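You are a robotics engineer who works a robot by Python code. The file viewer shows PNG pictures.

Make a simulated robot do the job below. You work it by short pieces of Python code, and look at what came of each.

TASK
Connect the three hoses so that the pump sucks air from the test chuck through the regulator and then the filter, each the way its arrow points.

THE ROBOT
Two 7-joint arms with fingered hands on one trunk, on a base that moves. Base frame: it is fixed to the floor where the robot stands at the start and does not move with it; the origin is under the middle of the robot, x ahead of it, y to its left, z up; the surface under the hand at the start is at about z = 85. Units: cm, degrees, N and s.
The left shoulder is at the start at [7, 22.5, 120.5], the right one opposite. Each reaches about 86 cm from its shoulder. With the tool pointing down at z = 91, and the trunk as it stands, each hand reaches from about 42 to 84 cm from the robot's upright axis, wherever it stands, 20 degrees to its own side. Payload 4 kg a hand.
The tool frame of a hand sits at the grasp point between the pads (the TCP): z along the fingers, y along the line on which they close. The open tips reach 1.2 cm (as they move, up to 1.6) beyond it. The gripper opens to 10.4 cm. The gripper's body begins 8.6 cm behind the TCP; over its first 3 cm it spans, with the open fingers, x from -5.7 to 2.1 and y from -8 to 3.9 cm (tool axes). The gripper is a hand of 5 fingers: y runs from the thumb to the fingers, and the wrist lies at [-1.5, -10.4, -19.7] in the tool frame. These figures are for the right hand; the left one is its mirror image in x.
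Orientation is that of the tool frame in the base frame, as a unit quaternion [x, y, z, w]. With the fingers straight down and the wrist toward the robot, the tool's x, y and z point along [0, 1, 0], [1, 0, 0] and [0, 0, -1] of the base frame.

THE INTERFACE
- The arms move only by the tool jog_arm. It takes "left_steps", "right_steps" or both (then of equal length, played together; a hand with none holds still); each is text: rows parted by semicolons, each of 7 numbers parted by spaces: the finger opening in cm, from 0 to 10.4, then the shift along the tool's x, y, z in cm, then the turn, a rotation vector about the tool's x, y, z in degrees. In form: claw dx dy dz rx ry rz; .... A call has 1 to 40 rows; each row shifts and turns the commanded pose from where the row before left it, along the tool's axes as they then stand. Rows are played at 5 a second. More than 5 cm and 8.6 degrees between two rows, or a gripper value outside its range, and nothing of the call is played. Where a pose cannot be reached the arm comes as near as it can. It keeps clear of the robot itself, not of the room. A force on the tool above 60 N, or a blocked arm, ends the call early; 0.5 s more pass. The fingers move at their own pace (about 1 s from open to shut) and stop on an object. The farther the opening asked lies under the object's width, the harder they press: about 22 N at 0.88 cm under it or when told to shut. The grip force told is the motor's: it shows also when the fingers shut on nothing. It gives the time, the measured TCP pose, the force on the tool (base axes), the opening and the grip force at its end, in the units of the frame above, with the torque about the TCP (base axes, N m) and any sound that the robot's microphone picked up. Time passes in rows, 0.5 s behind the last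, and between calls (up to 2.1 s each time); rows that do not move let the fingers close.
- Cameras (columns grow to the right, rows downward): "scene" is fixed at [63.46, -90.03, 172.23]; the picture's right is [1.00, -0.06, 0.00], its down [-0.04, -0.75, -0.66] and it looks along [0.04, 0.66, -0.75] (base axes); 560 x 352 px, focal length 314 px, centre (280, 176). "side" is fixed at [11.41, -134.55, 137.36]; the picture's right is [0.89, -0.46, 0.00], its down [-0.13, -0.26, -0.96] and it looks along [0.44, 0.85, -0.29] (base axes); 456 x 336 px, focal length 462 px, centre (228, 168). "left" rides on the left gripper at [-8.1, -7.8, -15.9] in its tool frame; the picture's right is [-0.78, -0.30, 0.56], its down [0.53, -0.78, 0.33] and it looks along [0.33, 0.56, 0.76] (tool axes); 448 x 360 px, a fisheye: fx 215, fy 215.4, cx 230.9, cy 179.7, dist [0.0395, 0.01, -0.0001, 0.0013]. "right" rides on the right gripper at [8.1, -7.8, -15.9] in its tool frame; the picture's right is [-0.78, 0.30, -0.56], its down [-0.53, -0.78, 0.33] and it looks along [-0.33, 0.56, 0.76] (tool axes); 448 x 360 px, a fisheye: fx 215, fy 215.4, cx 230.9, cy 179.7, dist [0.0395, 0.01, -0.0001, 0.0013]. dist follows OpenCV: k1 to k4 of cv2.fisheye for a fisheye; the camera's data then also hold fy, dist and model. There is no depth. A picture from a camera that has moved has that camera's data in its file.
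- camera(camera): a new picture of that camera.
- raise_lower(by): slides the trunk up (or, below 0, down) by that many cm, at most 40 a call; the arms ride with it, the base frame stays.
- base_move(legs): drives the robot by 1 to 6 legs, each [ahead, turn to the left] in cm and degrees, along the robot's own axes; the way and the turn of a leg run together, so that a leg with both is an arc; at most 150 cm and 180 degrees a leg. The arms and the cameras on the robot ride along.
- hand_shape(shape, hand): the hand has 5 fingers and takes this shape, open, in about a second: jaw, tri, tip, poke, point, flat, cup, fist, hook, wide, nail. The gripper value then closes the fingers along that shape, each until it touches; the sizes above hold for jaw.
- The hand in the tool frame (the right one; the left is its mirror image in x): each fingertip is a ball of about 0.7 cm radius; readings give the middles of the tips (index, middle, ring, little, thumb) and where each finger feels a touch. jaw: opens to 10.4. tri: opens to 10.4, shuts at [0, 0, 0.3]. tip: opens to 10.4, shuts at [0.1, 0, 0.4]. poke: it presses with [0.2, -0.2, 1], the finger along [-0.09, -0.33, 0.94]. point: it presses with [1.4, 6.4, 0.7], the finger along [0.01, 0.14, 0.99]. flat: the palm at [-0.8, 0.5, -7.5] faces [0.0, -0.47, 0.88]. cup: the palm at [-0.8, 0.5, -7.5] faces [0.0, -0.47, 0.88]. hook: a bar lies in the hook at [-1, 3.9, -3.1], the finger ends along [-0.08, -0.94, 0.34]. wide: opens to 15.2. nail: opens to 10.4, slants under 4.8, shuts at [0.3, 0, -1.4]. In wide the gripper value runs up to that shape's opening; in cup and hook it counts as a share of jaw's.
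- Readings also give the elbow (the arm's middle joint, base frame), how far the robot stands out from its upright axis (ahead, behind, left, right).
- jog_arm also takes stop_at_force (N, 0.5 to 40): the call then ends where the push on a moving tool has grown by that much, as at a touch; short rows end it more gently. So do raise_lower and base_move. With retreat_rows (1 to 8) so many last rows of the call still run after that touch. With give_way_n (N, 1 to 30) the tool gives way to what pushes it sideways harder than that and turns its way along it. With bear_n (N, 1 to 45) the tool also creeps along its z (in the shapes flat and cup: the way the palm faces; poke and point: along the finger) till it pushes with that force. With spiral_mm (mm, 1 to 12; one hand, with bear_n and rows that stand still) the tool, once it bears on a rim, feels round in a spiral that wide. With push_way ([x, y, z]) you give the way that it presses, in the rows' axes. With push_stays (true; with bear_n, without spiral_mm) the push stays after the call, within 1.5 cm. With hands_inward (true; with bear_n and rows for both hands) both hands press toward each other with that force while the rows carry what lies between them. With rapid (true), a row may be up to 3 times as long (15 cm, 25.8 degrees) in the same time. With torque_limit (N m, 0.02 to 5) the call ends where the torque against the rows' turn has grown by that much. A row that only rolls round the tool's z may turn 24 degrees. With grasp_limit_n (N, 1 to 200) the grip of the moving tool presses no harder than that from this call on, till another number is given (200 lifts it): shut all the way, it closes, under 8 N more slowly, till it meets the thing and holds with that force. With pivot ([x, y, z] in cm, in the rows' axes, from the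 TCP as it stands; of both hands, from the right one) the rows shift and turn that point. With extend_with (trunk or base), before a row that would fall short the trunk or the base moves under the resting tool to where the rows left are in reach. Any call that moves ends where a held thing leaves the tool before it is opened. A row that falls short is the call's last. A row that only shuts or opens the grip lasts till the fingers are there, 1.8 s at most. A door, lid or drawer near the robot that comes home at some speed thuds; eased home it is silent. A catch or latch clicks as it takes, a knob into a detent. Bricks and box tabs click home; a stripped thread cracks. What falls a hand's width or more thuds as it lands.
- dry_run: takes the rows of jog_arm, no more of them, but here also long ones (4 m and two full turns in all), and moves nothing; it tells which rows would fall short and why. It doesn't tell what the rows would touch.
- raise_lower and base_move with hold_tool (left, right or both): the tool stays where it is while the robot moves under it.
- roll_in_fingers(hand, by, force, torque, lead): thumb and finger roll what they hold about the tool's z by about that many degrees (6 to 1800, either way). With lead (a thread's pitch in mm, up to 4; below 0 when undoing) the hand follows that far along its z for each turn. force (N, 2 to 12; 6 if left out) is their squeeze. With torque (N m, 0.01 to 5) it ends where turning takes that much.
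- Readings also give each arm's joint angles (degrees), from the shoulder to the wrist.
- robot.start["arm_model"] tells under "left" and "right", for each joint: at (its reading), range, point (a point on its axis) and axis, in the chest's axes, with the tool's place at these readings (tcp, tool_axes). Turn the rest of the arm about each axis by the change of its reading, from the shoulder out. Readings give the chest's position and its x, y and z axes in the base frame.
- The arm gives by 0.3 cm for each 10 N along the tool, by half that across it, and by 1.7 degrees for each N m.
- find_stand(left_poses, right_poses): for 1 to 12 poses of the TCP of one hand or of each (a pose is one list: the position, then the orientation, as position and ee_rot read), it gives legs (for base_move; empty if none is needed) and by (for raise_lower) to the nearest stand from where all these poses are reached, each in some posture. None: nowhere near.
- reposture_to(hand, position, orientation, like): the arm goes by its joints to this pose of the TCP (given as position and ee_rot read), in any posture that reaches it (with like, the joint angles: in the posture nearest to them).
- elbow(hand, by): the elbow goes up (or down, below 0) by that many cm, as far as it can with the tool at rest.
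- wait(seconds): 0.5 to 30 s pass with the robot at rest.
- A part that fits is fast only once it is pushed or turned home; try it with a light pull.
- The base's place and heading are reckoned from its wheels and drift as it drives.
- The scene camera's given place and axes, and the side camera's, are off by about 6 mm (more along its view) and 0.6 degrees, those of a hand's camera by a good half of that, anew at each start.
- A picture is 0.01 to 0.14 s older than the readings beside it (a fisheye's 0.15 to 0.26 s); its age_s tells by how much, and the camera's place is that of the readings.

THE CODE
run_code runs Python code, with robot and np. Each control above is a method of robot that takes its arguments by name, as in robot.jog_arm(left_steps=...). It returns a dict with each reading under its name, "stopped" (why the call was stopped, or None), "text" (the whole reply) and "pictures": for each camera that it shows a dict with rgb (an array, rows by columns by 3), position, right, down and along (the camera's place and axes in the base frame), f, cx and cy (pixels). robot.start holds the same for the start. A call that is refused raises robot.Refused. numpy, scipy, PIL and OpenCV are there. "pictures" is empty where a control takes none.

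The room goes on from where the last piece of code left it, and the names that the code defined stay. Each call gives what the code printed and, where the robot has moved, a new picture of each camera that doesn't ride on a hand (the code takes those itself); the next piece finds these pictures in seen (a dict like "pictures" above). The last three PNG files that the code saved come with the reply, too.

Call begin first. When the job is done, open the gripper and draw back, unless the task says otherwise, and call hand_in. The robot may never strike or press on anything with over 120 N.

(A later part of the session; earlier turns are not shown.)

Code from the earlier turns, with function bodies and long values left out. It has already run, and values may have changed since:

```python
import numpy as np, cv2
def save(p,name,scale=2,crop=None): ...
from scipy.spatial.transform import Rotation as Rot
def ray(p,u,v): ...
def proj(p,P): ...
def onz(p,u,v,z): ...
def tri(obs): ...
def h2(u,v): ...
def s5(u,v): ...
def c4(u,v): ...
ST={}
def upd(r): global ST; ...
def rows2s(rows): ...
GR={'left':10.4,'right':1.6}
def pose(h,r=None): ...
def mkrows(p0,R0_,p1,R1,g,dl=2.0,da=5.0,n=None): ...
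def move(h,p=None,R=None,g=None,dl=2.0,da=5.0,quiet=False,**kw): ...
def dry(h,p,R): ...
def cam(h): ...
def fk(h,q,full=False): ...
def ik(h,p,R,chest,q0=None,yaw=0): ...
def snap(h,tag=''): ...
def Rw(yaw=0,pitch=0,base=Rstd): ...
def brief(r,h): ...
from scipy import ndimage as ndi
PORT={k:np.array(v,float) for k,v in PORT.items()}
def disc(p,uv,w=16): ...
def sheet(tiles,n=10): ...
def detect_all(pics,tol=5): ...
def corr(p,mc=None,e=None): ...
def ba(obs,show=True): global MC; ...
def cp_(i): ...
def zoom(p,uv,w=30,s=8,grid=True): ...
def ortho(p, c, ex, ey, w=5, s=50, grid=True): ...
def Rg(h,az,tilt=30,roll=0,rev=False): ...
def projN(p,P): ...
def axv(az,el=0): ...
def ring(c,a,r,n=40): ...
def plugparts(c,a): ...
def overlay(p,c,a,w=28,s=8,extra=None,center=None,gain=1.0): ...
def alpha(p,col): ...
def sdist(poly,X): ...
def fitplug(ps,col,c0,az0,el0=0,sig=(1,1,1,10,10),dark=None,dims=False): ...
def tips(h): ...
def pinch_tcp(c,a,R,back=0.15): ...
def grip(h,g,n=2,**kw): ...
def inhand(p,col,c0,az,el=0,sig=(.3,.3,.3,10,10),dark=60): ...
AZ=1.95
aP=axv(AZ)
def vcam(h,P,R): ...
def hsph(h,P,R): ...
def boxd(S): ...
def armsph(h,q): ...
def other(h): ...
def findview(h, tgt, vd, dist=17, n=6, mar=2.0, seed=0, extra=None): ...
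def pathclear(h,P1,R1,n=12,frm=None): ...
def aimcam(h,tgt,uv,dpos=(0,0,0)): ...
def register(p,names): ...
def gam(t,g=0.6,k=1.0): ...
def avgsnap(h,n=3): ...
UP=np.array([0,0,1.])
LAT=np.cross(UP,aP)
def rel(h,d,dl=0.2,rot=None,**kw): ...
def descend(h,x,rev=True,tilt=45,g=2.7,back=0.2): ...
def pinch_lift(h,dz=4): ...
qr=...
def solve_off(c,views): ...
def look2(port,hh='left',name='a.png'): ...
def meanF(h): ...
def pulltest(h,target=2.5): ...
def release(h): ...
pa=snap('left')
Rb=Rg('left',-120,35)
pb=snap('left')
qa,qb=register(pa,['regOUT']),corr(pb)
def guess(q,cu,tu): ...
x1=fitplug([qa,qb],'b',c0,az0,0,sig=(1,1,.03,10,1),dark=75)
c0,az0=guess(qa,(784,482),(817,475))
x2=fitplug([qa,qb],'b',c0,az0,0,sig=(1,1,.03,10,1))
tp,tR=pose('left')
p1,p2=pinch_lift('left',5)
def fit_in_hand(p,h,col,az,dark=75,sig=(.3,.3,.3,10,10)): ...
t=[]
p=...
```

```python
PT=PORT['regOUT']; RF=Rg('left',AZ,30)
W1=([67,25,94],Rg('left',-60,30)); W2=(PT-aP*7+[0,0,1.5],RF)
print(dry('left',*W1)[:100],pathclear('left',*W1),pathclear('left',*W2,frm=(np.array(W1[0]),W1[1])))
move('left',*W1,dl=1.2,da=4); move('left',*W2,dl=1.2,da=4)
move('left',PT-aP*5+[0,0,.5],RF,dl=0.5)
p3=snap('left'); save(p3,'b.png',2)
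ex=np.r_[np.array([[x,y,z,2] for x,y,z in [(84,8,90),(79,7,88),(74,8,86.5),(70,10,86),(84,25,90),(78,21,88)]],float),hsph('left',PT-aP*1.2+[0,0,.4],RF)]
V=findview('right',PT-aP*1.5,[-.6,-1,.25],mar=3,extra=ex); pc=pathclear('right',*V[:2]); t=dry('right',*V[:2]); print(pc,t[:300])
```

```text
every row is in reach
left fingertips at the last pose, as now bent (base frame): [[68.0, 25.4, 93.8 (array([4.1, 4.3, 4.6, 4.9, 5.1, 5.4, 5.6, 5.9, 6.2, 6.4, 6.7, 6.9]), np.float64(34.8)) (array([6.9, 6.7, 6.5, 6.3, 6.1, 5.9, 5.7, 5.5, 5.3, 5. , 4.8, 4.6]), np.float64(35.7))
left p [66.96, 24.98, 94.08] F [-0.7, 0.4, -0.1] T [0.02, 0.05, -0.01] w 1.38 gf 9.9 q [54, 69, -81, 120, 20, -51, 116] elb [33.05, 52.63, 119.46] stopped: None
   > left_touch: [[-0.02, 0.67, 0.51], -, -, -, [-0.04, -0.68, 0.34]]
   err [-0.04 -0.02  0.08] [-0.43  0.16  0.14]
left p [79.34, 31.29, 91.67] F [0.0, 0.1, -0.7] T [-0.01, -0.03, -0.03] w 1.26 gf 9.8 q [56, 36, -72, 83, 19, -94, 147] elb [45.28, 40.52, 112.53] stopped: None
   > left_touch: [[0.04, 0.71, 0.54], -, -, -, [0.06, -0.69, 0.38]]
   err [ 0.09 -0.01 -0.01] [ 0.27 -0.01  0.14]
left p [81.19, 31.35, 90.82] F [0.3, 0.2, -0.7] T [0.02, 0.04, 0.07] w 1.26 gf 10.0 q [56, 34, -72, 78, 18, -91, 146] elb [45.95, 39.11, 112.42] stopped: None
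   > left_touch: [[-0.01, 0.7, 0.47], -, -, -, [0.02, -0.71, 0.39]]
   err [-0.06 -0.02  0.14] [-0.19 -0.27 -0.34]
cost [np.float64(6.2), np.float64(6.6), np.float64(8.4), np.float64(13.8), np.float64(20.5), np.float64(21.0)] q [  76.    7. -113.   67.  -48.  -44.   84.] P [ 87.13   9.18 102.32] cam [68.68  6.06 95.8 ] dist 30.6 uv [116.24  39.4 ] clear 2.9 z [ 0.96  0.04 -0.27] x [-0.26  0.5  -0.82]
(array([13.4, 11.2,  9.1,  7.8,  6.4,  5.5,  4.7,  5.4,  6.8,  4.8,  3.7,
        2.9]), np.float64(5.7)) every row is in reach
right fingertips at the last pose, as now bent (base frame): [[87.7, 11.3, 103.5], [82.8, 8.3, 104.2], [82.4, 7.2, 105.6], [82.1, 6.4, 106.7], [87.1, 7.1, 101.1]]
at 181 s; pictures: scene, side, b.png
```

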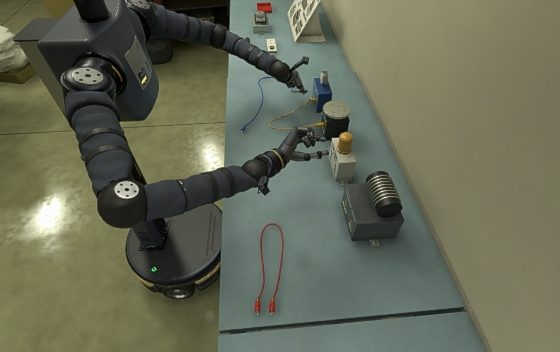

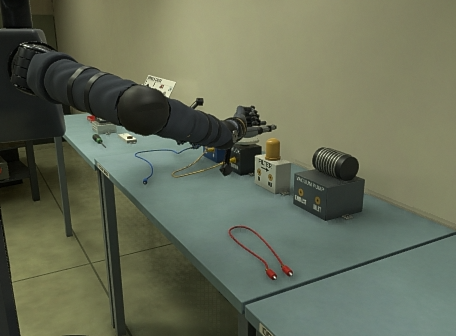

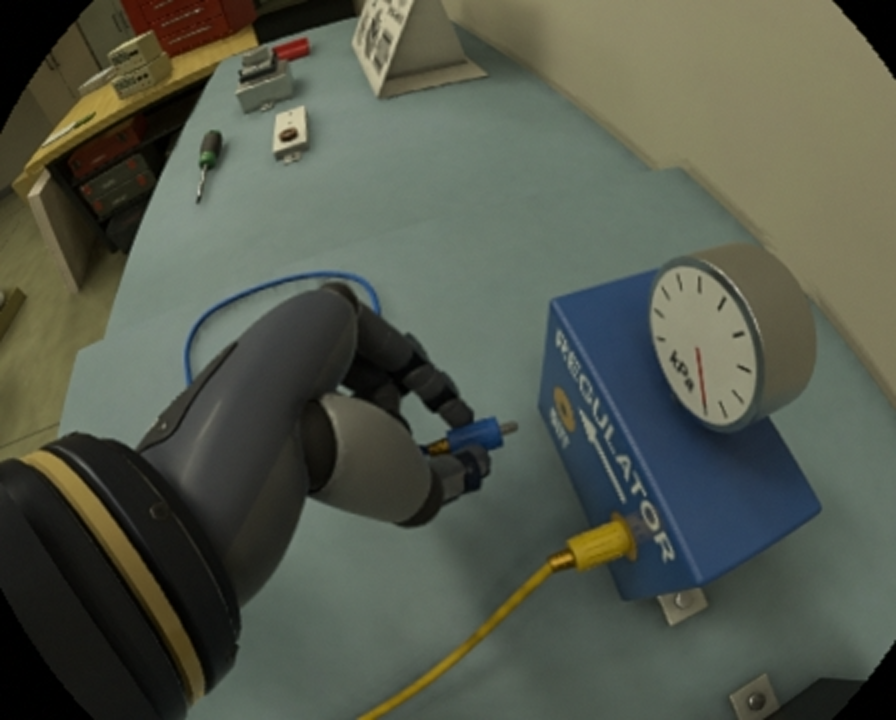

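```python
move('right',V[0]+[-3,-3,3],V[1],dl=2); move('right',V[0],V[1],dl=1)
move('left',PT-aP*3.2+[0,-.03,.38],RF,dl=0.5,stop_at_force=3)
def check(h,port,c,a=None,regs=None,name='a.png'):
    global qr,qo
    a=aP if a is None else a; PT=PORT[port]
    pr=avgsnap(other(h)); qr=register(pr,[port]); po=avgsnap(h); qo=register(po,regs or [port])
    show(port,c,a,name); save(pr,'b.png',2)
def show(port,c,a,name='a.png'):
    PT=PORT[port]
    save(np.hstack([gam(ortho(qr,PT-2*aP,aP,UP,4,90),0.6,1.3),gam(overlay(qo,c,a,24,15,center=c+a*.8,extra=[ring(PT,aP,1.15),ring(PT,aP,.28)]),.6,1.3),gam(overlay(qr,c,a,24,15,center=c+a*.8,extra=[ring(PT,aP,.28)]),.6,1.3)]),name,0.9)
c=PT-aP*2.8
check('left','regOUT',c)
```

```text
right p [84.05, 6.45, 105.45] F [0.0, -0.1, 0.2] T [0.02, 0.01, 0.0] w 3.36 gf 0.1 q [63, 19, -88, 83, -47, -35, 58] elb [50.57, -31.34, 112.99] stopped: None
   > left_touch: [[-0.02, 0.68, 0.45], -, -, -, [-0.04, -0.65, 0.44]]
   err [-0.08  0.27  0.13] [-0.22  0.19  0.01]
right p [87.25, 9.03, 102.19] F [0.5, 0.7, 0.3] T [-0.02, 0.0, -0.03] w 3.36 gf 0.0 q [61, 10, -87, 67, -59, -31, 70] elb [50.33, -26.49, 111.45] stopped: None
   > left_touch: [[-0.01, 0.73, 0.49], -, -, -, [0.04, -0.73, 0.41]]
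   err [ 0.12 -0.15 -0.13] [0.31 0.   0.05]
left p [83.08, 31.49, 90.48] F [0.5, -0.1, -0.4] T [0.03, -0.01, 0.02] w 1.26 gf 10.1 q [58, 31, -73, 71, 19, -88, 144] elb [47.34, 37.95, 112.59] stopped: None
   > left_touch: [[0.01, 0.75, 0.45], -, -, -, [-0.01, -0.73, 0.38]]
   err [ 0.03  0.09 -0.08] [0.01 0.34 0.19]
no regOUT
at 188 s; pictures: scene, side, a.png, b.png
```

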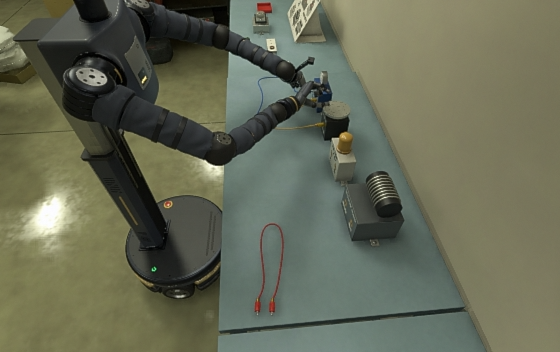

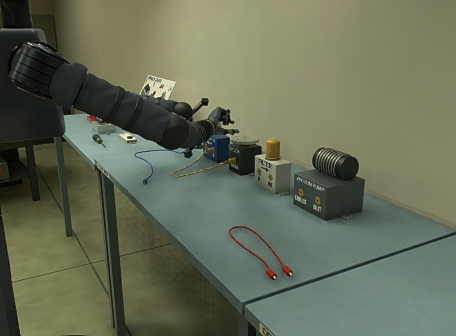

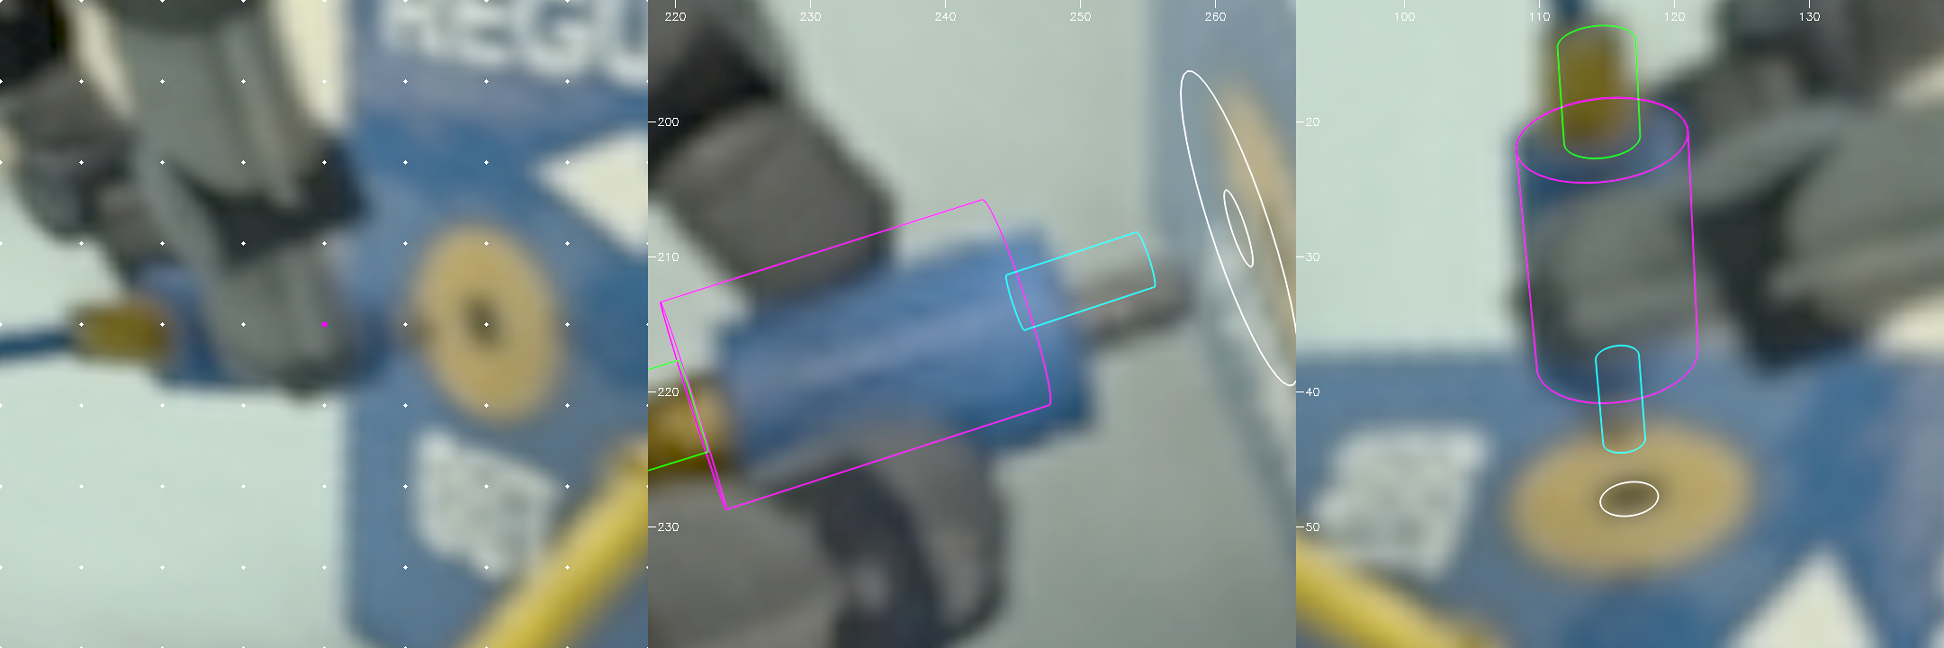

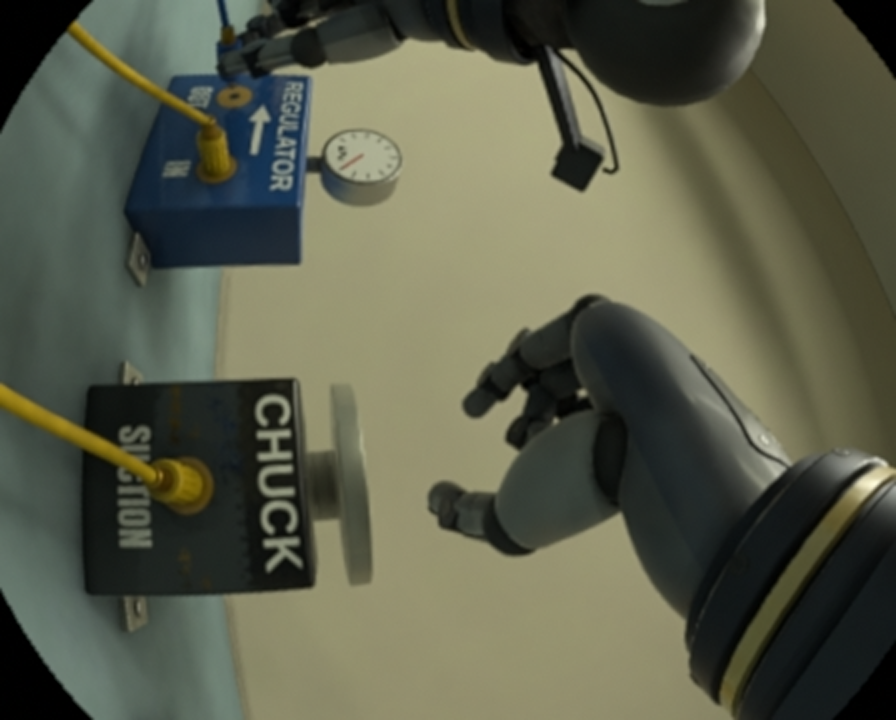

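```python
def regman(q,P,uv):
    q=dict(q); d=ray(q,*uv)[1]; w=np.array(P)-q['position']; w/=np.linalg.norm(w); Rr=Rot.from_rotvec(np.cross(d,w)).as_matrix()
    for k in ['right','down','along']: q[k]=Rr@q[k]
    return q
a_=qo['rgb'].astype(float)[190:226,255:275]; s=a_[...,0]-a_[...,2]; m=np.clip((s-s.min()*0.4)/30,0,1)*(s>-10)
yy,xx=np.mgrid[190:226,255:275]; m=ndi.binary_fill_holes(s>-3); uv=np.array([xx[m].mean(),yy[m].mean()]); print(uv,projN(qo,PT))
qo2=regman(qo,PT,uv)
save(gam(overlay(qo2,c,aP,30,14,center=c+aP*1.4,extra=[ring(PT,aP,1.15),ring(PT,aP,.28)]),.6,1.3),'a3.png',1)
```

```text
[263.32 212.28] [261.7  207.89]
at 188 s; pictures: a3.png
```

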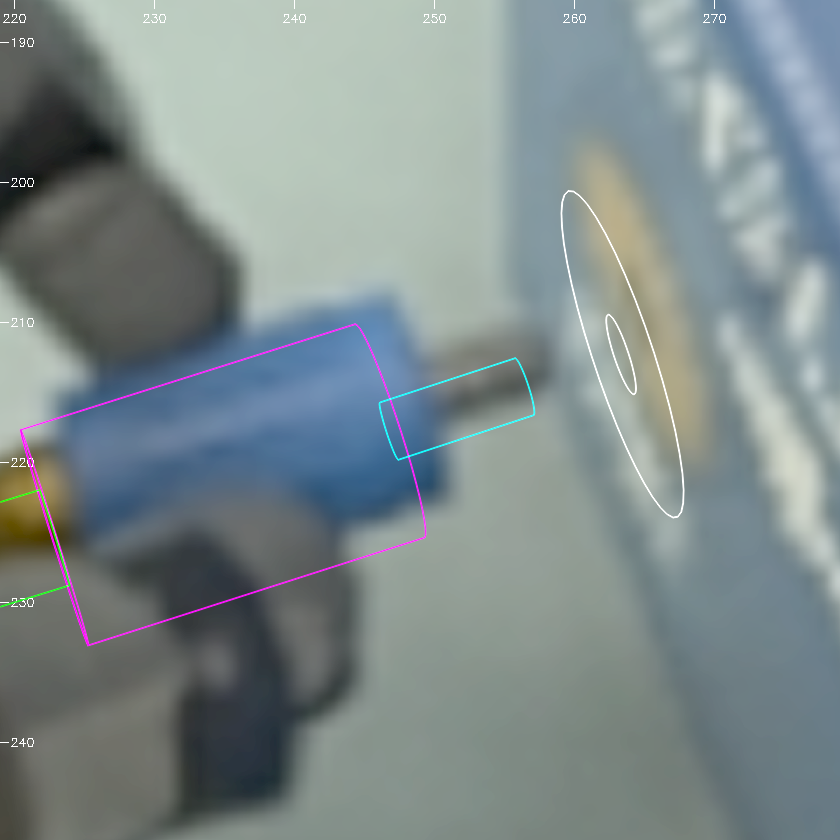

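```python
o=solve_off(c,[(qo,(.35,.95)),(qr,(-1.0,-0.2))])
rel('left',-o[1]*LAT-o[2]*UP)
r=rel('left',aP*1.3,dl=0.1,stop_at_force=4)
look2('regOUT')
```

```text
axial,lat,up [-0.01 -0.03 -0.12] res [-0.21 -0.07 -0.06  0.29]
left p [82.99, 31.47, 90.79] F [0.3, -0.4, 0.1] T [0.03, 0.03, -0.02] w 1.26 gf 10.0 q [58, 31, -73, 71, 19, -89, 144] elb [47.18, 37.97, 112.68] stopped: None
   > left_touch: [[0.04, 0.69, 0.46], -, -, -, [0.02, -0.73, 0.33]]
left p [83.83, 31.54, 90.65] F [0.1, 0.9, 0.5] T [0.02, 0.02, -0.02] w 1.01 gf 21.7 q [59, 30, -73, 68, 19, -88, 144] elb [47.54, 37.43, 112.71] stopped: stopped in row 11 (left hand): the force on the tool changed by as much as was asked; the commanded pose now lies on the row's line, as far along as the tool got
   > left_touch: [[0.0, 0.64, 0.53], -, -, -, [0.08, -0.7, 0.42]]
   > stopped in row 11 (left hand): the force on the tool changed by as much as was asked; the commanded pose now lies on the row's line, as far along as the tool got
at 192 s; pictures: scene, side, a.png
```

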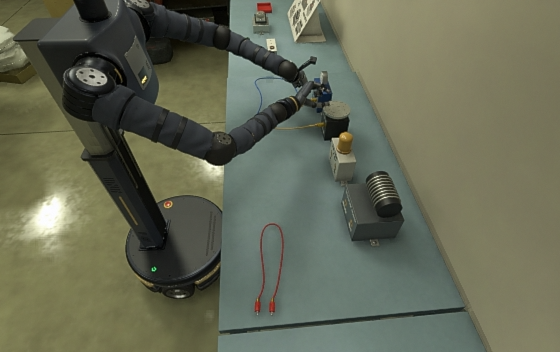

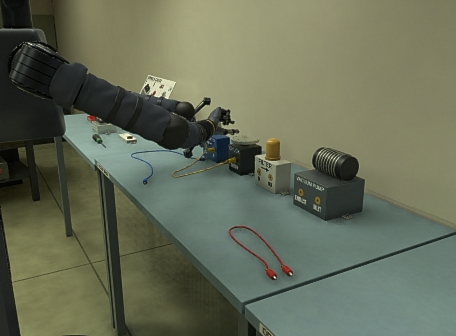

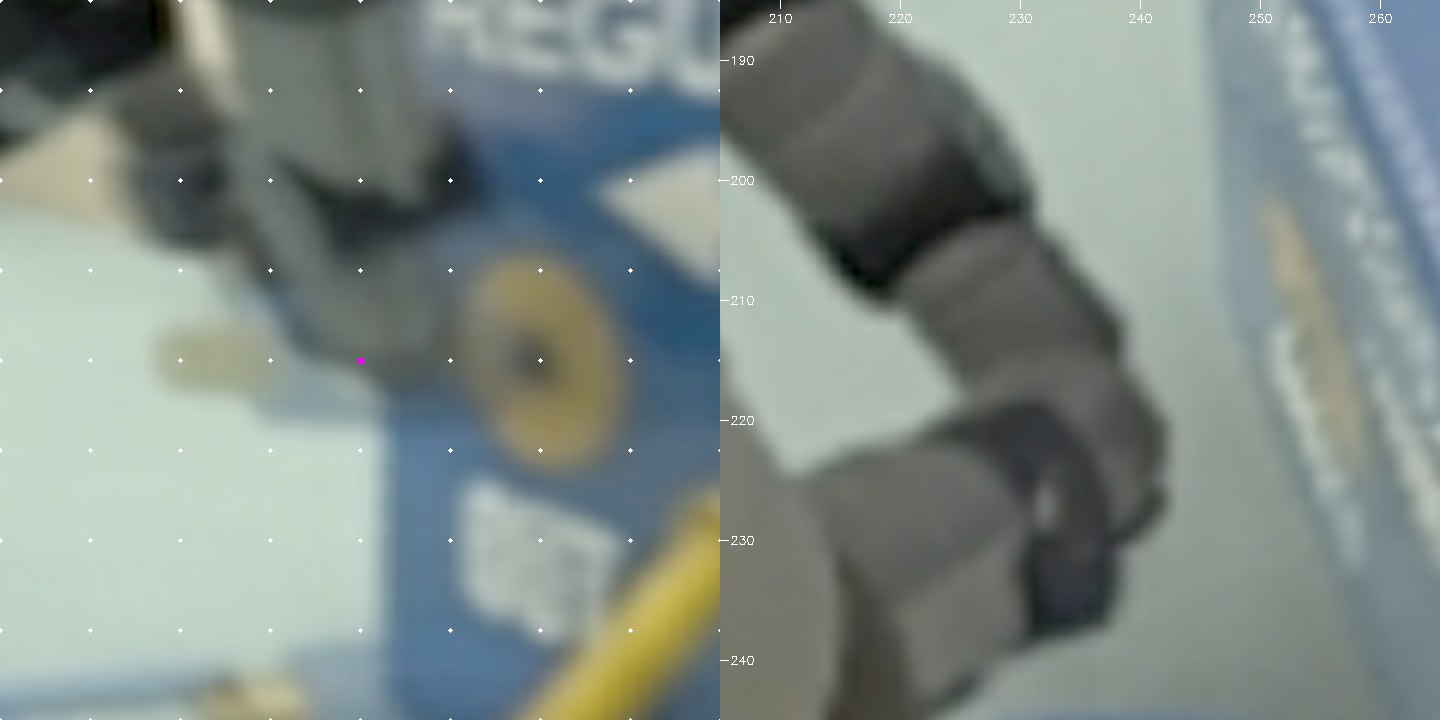

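```python
r=upd(robot.wait(seconds=1)); brief(r,'left')
GR['left']=3.0
rel('left',-aP*5+UP*4,dl=1)
pa=snap('left'); pr=snap('right'); save(pa,'a.png',2.5); save(pr,'b.png',2)
```

```text
left p [83.85, 31.42, 90.62] F [0.05, -0.1, 0.25] T [-0.03, 0.01, 0.0] w 0.21 gf 0.0 q [59, 30, -73, 68, 19, -88, 144] elb [47.54, 37.43, 112.71] stopped: None
left p [78.78, 31.25, 94.8] F [0.4, 0.2, 0.1] T [-0.01, 0.01, 0.02] w 3.01 gf 0.1 q [57, 38, -70, 88, 20, -98, 146] elb [45.21, 41.29, 113.34] stopped: None
at 194 s; pictures: scene, side, a.png, b.png
```

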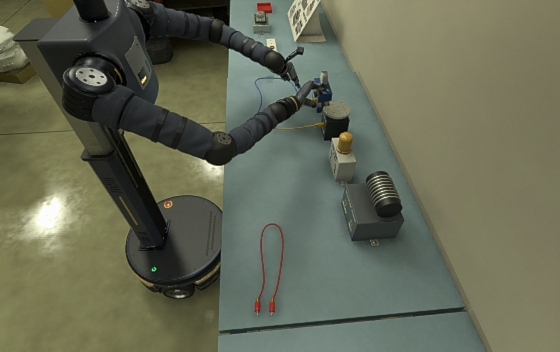

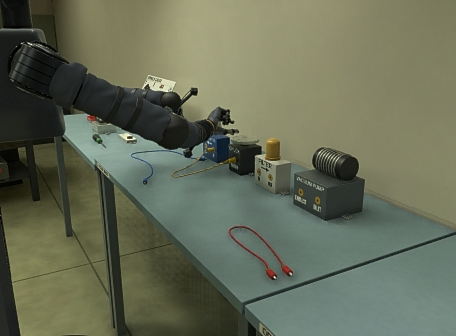

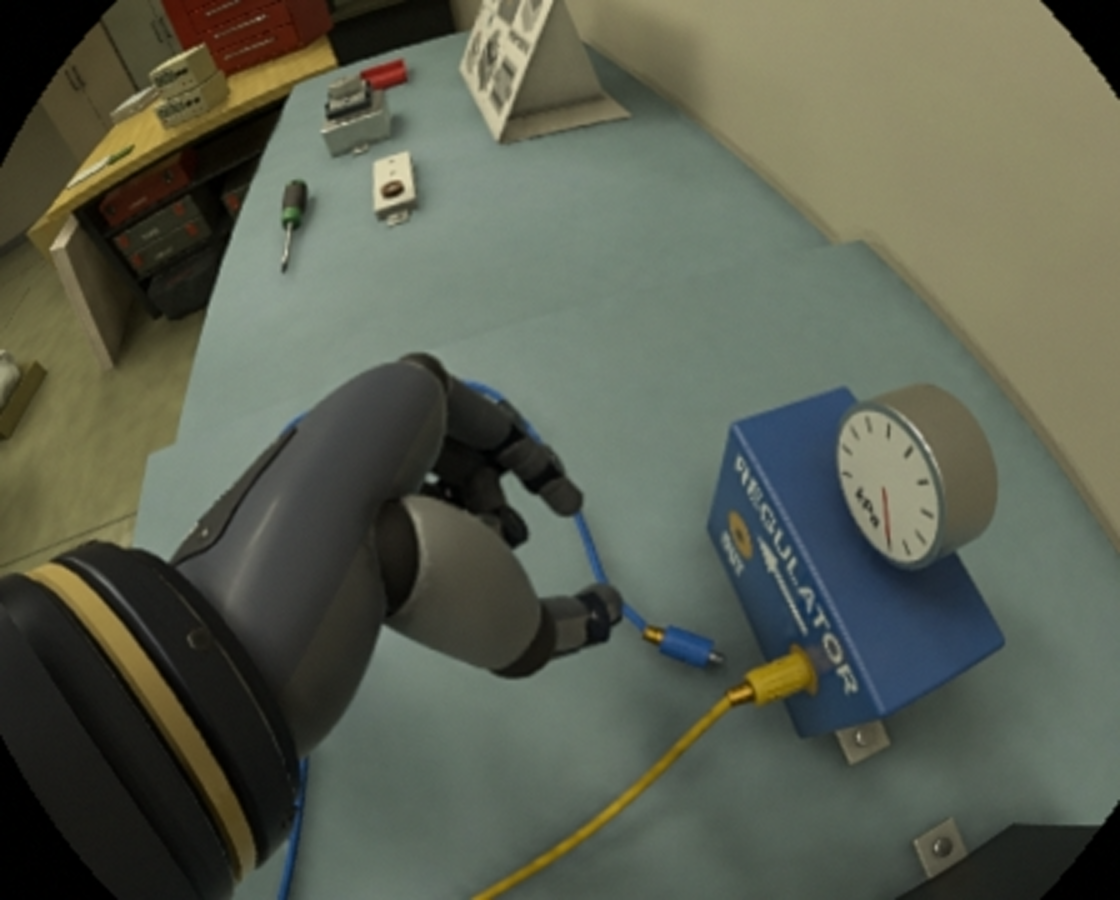

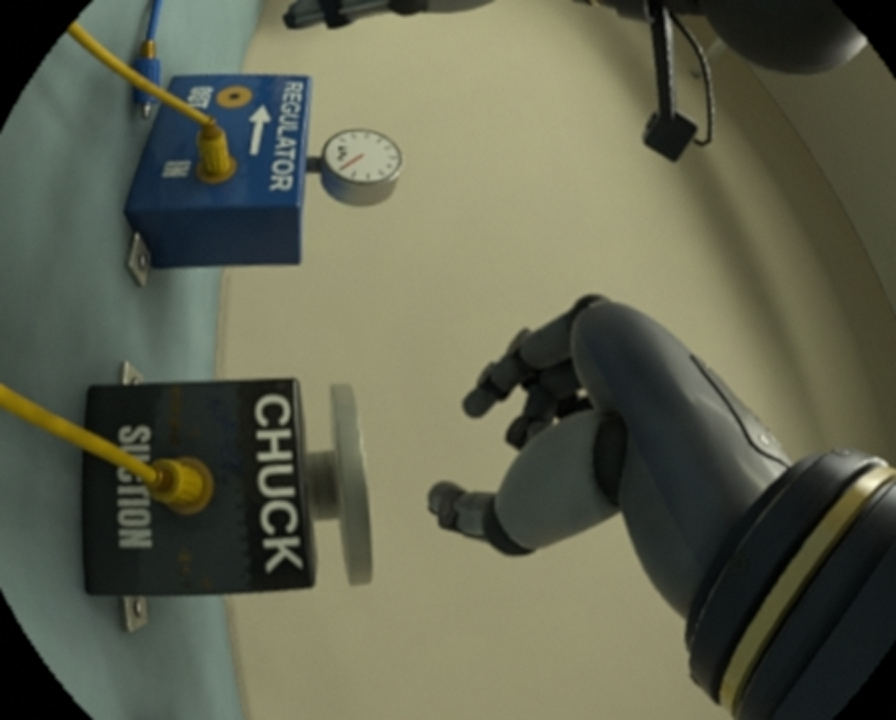

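```python
qa=register(pa,['regOUT']); qb=dict(qr); qb['rgb']=pr['rgb']
def h25(u,v): return ((u+.5)/2.5-.5,(v+.5)/2.5-.5)
qa=corr(pa)
c0=onz(qa,*h25(686,646),85.8); t0=onz(qa,*h25(722,660),85.8); az0=np.degrees(np.arctan2(*(t0-c0)[1::-1]))
x1=fitplug([qa],'b',c0,az0,0,sig=(1,1,.01,10,.3)); print(c0,az0,x1)
save(np.hstack([gam(overlay(q,x1[:3],axv(*x1[3:5]),30,8),.7) for q in (qa,qb)]),'a.png',1)
ch=np.array(ST['chest position'])
for P_,az in [([75,34,86],-45),([75,34,86],-20),([75,34,86],10),([85,31.5,90.4],2)]:
    for q0 in ([79,50,-115,79,-6,11,28],[38,32,-31,65,82,-48,-110]):
        q,e,el=ik('left',P_,Rg('left',az,45,0,True),ch,q0); print(P_,az,np.round(q),round(e,2),el)
R_=Rg('left',x1[3],38); S=hsph('left',pinch_tcp(x1[:3],axv(x1[3]),R_),R_); print(np.c_[S,boxd(S)])
```

```text
[82.79 28.25 85.8 ] -40.977308980170925 [ 82.78  28.24  85.8  -39.14  -0.04]
[75, 34, 86] -45 [ 62.  30. -73.   8. -47.  95.  -3.] 0.16 [ 48.02  37.17 113.83]
[75, 34, 86] -45 [  50.   31.  -24.   26.   90.  -97. -172.] 0.78 [ 44.88  38.97 110.58]
[75, 34, 86] -20 [ 45.  52. -61.  58. -47.  58.  26.] 0.0 [ 37.67  47.36 112.66]
[75, 34, 86] -20 [  29.   38.  -16.   58.   96.  -75. -145.] 0.0 [ 36.28  42.31 105.37]
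[75, 34, 86] 10 [ 36.  60. -61.  82. -66.  19.  67.] 0.0 [ 33.16  50.1  113.38]
[75, 34, 86] 10 [  14.   43.  -17.   82.   82.  -42. -107.] 0.0 [ 29.65  44.33 103.96]
[85, 31.5, 90.4] 2 [ 51.  44. -59.  58. -64.  39.  56.] 0.0 [ 41.7   44.32 112.75]
[85, 31.5, 90.4] 2 [  39.   33.  -22.   58.   85.  -55. -120.] 0.0 [ 40.77  39.69 106.62]
[[ 83.62  29.55  85.83   1.2   -0.97]
 [ 81.72  27.22  85.83   1.2   -0.97]
 [ 83.48  31.6   88.92   1.3    1.22]
 [ 79.56  26.79  88.92   1.6    1.72]
 [ 81.03  32.3   89.     1.8    1.6 ]
 [ 78.77  33.5   87.67   1.8    0.27]
 [ 81.81  32.96  91.68   1.8    2.39]
 [ 78.2   35.25  89.64   1.8    2.24]
 [ 77.11  29.05  91.4    2.8    3.  ]
 [ 76.76  32.55  92.63   4.2    2.83]
 [ 73.67  31.2   94.6    4.2    4.8 ]
 [ 70.35  30.04  96.96   4.6    6.76]
 [ 65.64  28.84 100.67   5.5    9.57]
 [ 74.96  24.6  103.58   2.8   10.08]
 [ 72.28  26.53 101.14   2.5   12.53]]
at 194 s; pictures: a.png
```

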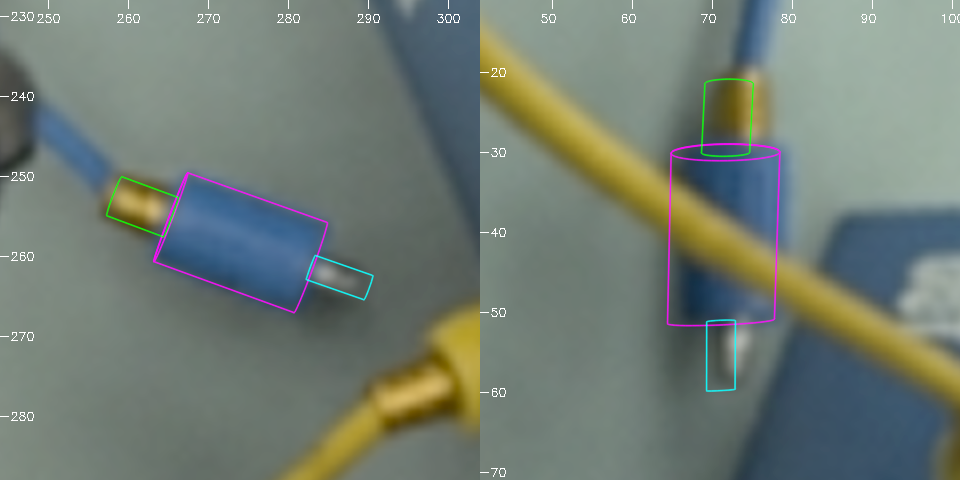

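```python
p=descend('left',x1,rev=False,tilt=36,g=2.6,back=0.1)
q=corr(p); x=fitplug([q],'b',x1[:3],x1[3],0,sig=(1,1,.01,10,.3),dark=75); print(x,np.mean(tips('left'),0))
save(gam(overlay(q,x[:3],axv(*x[3:5]),45,8),.7),'b.png',1)
```

```text
left p [82.6, 28.31, 86.34] F [0.0, -0.3, 1.0] T [-0.01, 0.07, 0.0] w 2.5 gf 0.0 q [51, 44, -76, 80, 13, -47, 128] elb [41.73, 44.1, 111.9] stopped: stopped in row 14 (left hand): the force on the tool changed by as much as was asked; the commanded pose now lies on the row's line, as far along as the tool got
   > left_touch: [-, -, -, -, [0.54, -2.35, 1.2]]
   > stopped in row 14 (left hand): the force on the tool changed by as much as was asked; the commanded pose now lies on the row's line, as far along as the tool got
   err [ 0.03 -0.15  0.64] [ 0.   -0.1   0.08]
(array([84.05, 29.77, 86.04]), array([81.47, 26.63, 86.11]))
[ 83.    28.19  85.8  -38.66   0.  ] [82.76 28.2  86.07]
at 201 s; pictures: scene, side, b.png
```

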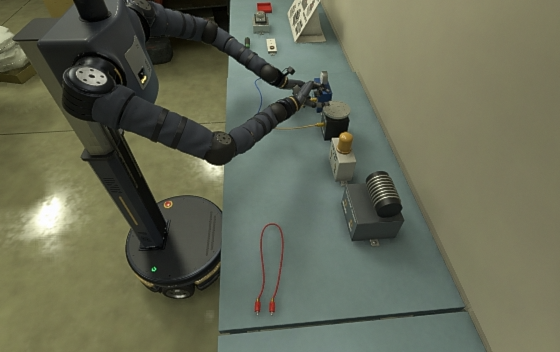

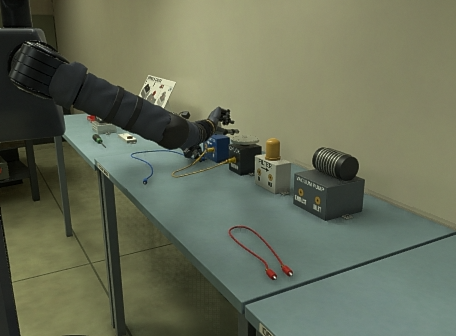

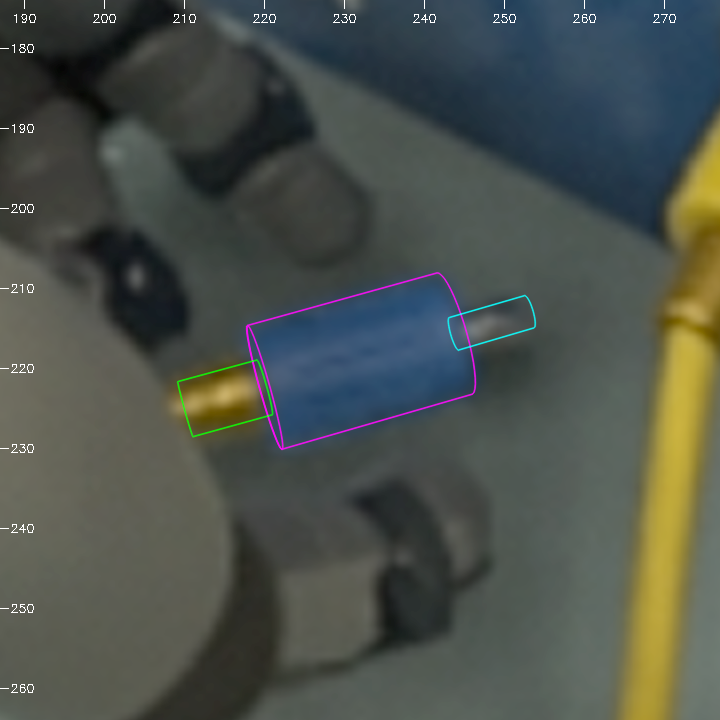

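```python
rel('left',[0,0,-0.1],dl=0.1)
grip('left',1.9,grasp_limit_n=9); grip('left',0.3,3)
rel('left',[0,0,1.2],dl=0.4)
r=move('left',[77,33,87.5],Rg('left',-15,36),dl=1,da=4)
r=move('left',[76,35,87.3],Rg('left',15,36),dl=1,da=4)
r=move('left',[76,35,85.9],dl=0.15,stop_at_force=2)
grip('left',3.0,3)
rel('left',[0,0,6],dl=1)
pa=snap('left'); save(pa,'a.png',2.5)
```

```text
left p [82.63, 28.32, 86.34] F [-0.7, -1.4, 3.1] T [-0.03, 0.02, -0.01] w 2.58 gf 0.1 q [51, 44, -76, 80, 13, -47, 128] elb [41.73, 44.1, 111.9] stopped: None
   > left_touch: [[0.52, 2.14, 1.11], -, -, -, [0.48, -2.31, 1.24]]
left p [82.62, 28.39, 86.28] F [-0.02, -0.01, 1.28] T [0.0, 0.01, -0.01] w 1.6 gf 1.3 q [51, 44, -76, 80, 13, -47, 128] elb [41.73, 44.1, 111.9] stopped: None
   > left_touch: [[0.05, 0.74, 0.36], -, -, -, [0.12, -0.9, 0.47]]
left p [82.62, 28.4, 86.28] F [-0.42, 0.06, 1.77] T [0.01, -0.04, 0.02] w 1.46 gf 4.1 q [51, 44, -76, 80, 13, -47, 128] elb [41.73, 44.1, 111.9] stopped: None
   > left_touch: [[-0.08, 0.67, 0.36], -, -, -, [0.09, -0.87, 0.57]]
left p [82.63, 28.38, 87.31] F [-0.2, -0.4, 0.1] T [-0.01, -0.01, 0.01] w 1.43 gf 3.8 q [51, 45, -76, 82, 14, -49, 127] elb [41.44, 44.72, 112.38] stopped: None
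   > left_touch: [[-0.11, 0.74, 0.4], -, -, -, [-0.06, -0.68, 0.26]]
left p [77.15, 33.0, 87.47] F [-2.4, -0.7, 0.7] T [0.04, -0.02, 0.02] w 1.36 gf 3.6 q [46, 48, -72, 92, 9, -74, 146] elb [39.41, 45.67, 111.31] stopped: None
   > left_touch: [[-0.16, 0.63, 0.47], -, -, -, [-0.05, -0.65, 0.37]]
   err [ 0.15  0.   -0.03] [-0.2   0.18  0.06]
left p [75.84, 34.97, 87.39] F [0.0, -0.4, 0.1] T [0.01, 0.01, 0.03] w 1.35 gf 4.6 q [46, 36, -67, 82, 9, -98, 160] elb [42.25, 40.46, 108.66] stopped: None
   > left_touch: [[-0.1, 0.72, 0.36], -, -, -, [-0.06, -0.74, 0.44]]
   err [-0.16 -0.03  0.09] [ 0.14 -0.19 -0.09]
left p [76.02, 34.98, 86.2] F [0.2, -0.4, 1.5] T [-0.02, 0.02, -0.01] w 1.28 gf 5.1 q [45, 35, -67, 80, 9, -96, 160] elb [42.4, 40.0, 108.23] stopped: stopped in row 10 (left hand): the force on the tool changed by as much as was asked; the commanded pose now lies on the row's line, as far along as the tool got
   > left_touch: [[-0.09, 0.69, 0.38], -, -, -, [-0.09, -0.79, 0.43]]
   > stopped in row 10 (left hand): the force on the tool changed by as much as was asked; the commanded pose now lies on the row's line, as far along as the tool got
   err [ 0.02 -0.02  0.3 ] [0. 0. 0.]
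left p [76.03, 34.98, 86.23] F [0.15, 0.06, 1.17] T [-0.05, -0.04, 0.03] w 3.41 gf 0.1 q [45, 35, -67, 80, 9, -96, 160] elb [42.4, 40.0, 108.23] stopped: None
   > left_touch: [-, -, -, -, [0.5, -2.67, 1.16]]
left p [75.88, 35.07, 92.16] F [0.5, 1.2, -0.1] T [0.01, -0.01, -0.03] w 3.23 gf 0.0 q [48, 38, -63, 88, 11, -103, 156] elb [42.34, 41.51, 110.17] stopped: None
at 215 s; pictures: scene, side, a.png
```

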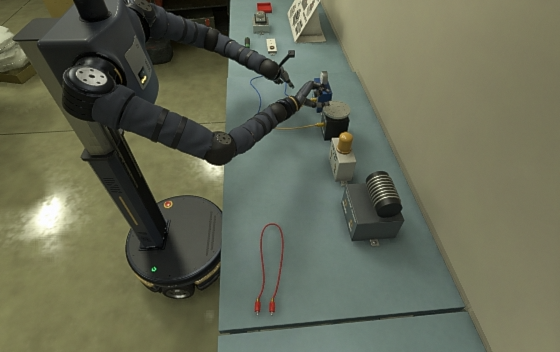

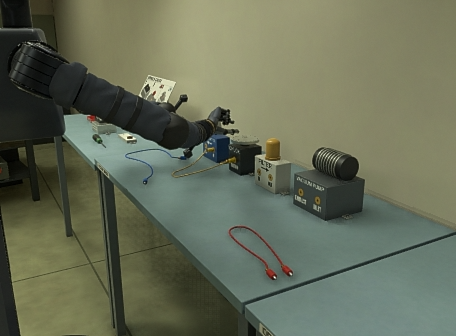

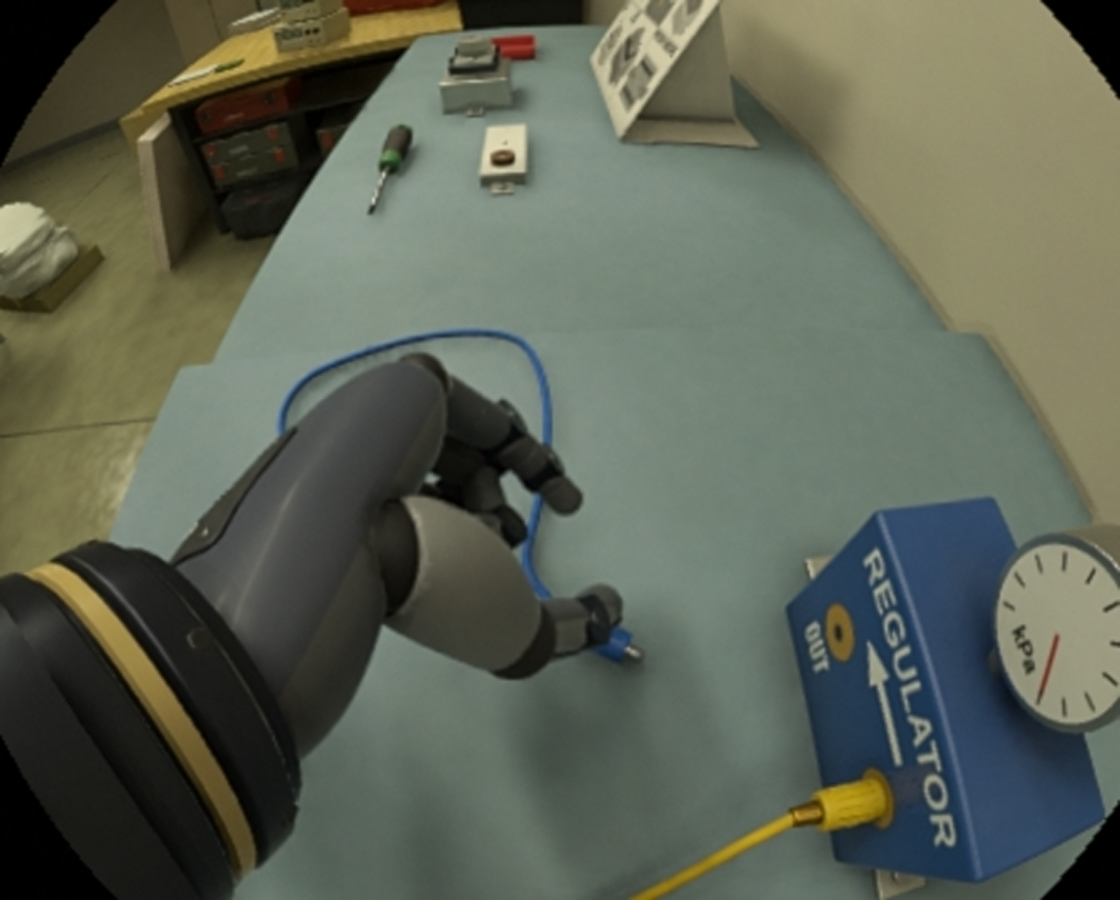

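```python
move('right',[80,-8,108],dl=2,quiet=True)
move('left',[72,40,98],Rw(30,0),quiet=True)
move('left',[74,42,97],Rw(0,0)); pa=snap('left')
qa=corr(pa); save(pa,'a.png',2)
Rn=Rg('left',-33,45,0,True)
move('left',[76,36,97],Rg('left',20,40,0,True))
print(dry('left',[76.5,33.5,91],Rn),dry('left',[76.5,33.5,86],Rn)[:400])
```

```text
left p [74.08, 41.99, 96.87] F [-0.4, 0.8, -0.2] T [0.0, 0.01, 0.05] w 3.23 gf 0.1 q [62, 69, -72, 91, 62, -48, 29] elb [34.18, 52.49, 121.58] stopped: None
   err [ 0.08 -0.01 -0.13] [ 0.16 -0.16  0.16]
left p [76.0, 36.09, 97.08] F [-0.3, 0.1, 0.3] T [-0.02, 0.02, 0.02] w 3.23 gf 0.1 q [61, 70, -79, 94, 87, -23, -65] elb [34.11, 53.03, 121.53] stopped: None
   err [0.   0.09 0.08] [ 0.14 -0.01  0.16]
every row is in reach
left fingertips at the last pose, as now bent (base frame): [[75.5, 31.4, 90.7], [74.4, 35.1, 94.9], [75.1, 35.1, 96.6], [75.4, 35.1, 97.9], [77.9, 35.2, 90.8]] every row is in reach
left fingertips at the last pose, as now bent (base frame): [[75.4, 31.4, 85.7], [74.3, 35.1, 89.9], [75.0, 35.1, 91.6], [75.3, 35.1, 92.9], [77.8, 35.2, 85.8]]
at 226 s; pictures: scene, side, a.png
```

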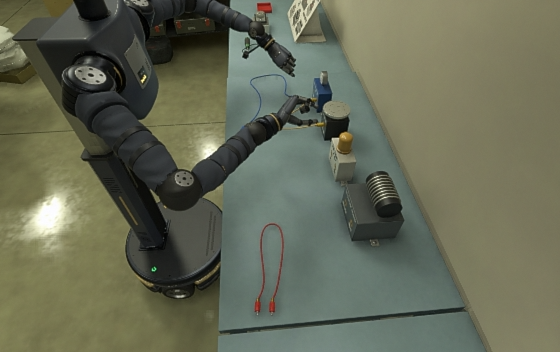

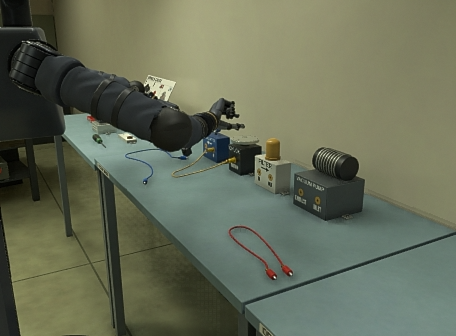

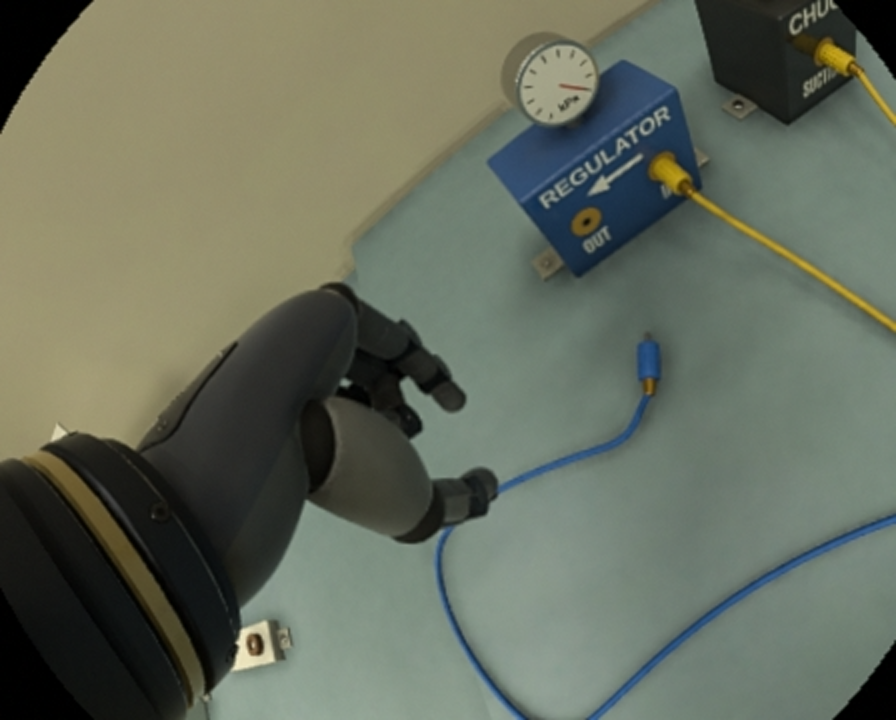

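```python
c0,az0=guess(qa,(649,360),(648,334)); x1=fitplug([qa],'b',c0,az0,0,sig=(1,1,.01,10,.3)); print(c0,az0,x1)
Rn=Rg('left',x1[3],45,0,True)
move('left',x1[:3]+[0,0,5.5],Rn); pb=snap('left'); qb=corr(pb)
x1=fitplug([qa,qb],'b',x1[:3],x1[3],0,sig=(1,1,.03,10,.5)); print(x1)
save(np.hstack([gam(overlay(q,x1[:3],axv(*x1[3:5]),30,8),.7) for q in (qa,qb)]),'a.png',1)
p=descend('left',x1,rev=True,tilt=45,back=0.15)
save(gam(overlay(corr(p),x1[:3],axv(*x1[3:5]),45,8),.7),'b.png',1)
```

```text
[77.23 33.37 85.8 ] -28.437685982382273 [ 77.22  33.44  85.8  -28.02   0.03]
left p [77.12, 33.29, 91.23] F [0.7, 0.3, -0.3] T [0.0, 0.02, 0.03] w 3.23 gf 0.0 q [54, 49, -62, 52, 131, -70, -154] elb [41.0, 46.23, 114.83] stopped: None
   err [-0.1  -0.15 -0.07] [-0.33  0.1  -0.19]
[ 77.15  33.42  85.8  -31.18  -0.49]
left p [76.87, 33.68, 86.14] F [-0.1, -0.1, 0.0] T [-0.01, 0.01, 0.0] w 2.6 gf 0.1 q [52, 42, -61, 38, 130, -75, -164] elb [42.8, 43.31, 112.64] stopped: stopped in row 15 (left hand): the force on the tool changed by as much as was asked; the commanded pose now lies on the row's line, as far along as the tool got
   > left_touch: [[-0.35, 2.21, 1.31], -, -, -, -]
   > stopped in row 15 (left hand): the force on the tool changed by as much as was asked; the commanded pose now lies on the row's line, as far along as the tool got
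   err [0.08 0.1  0.48] [0.27 0.04 0.27]
(array([76.11, 31.88, 85.83]), array([78.14, 35.41, 85.96]))
at 234 s; pictures: scene, side, a.png, b.png
```

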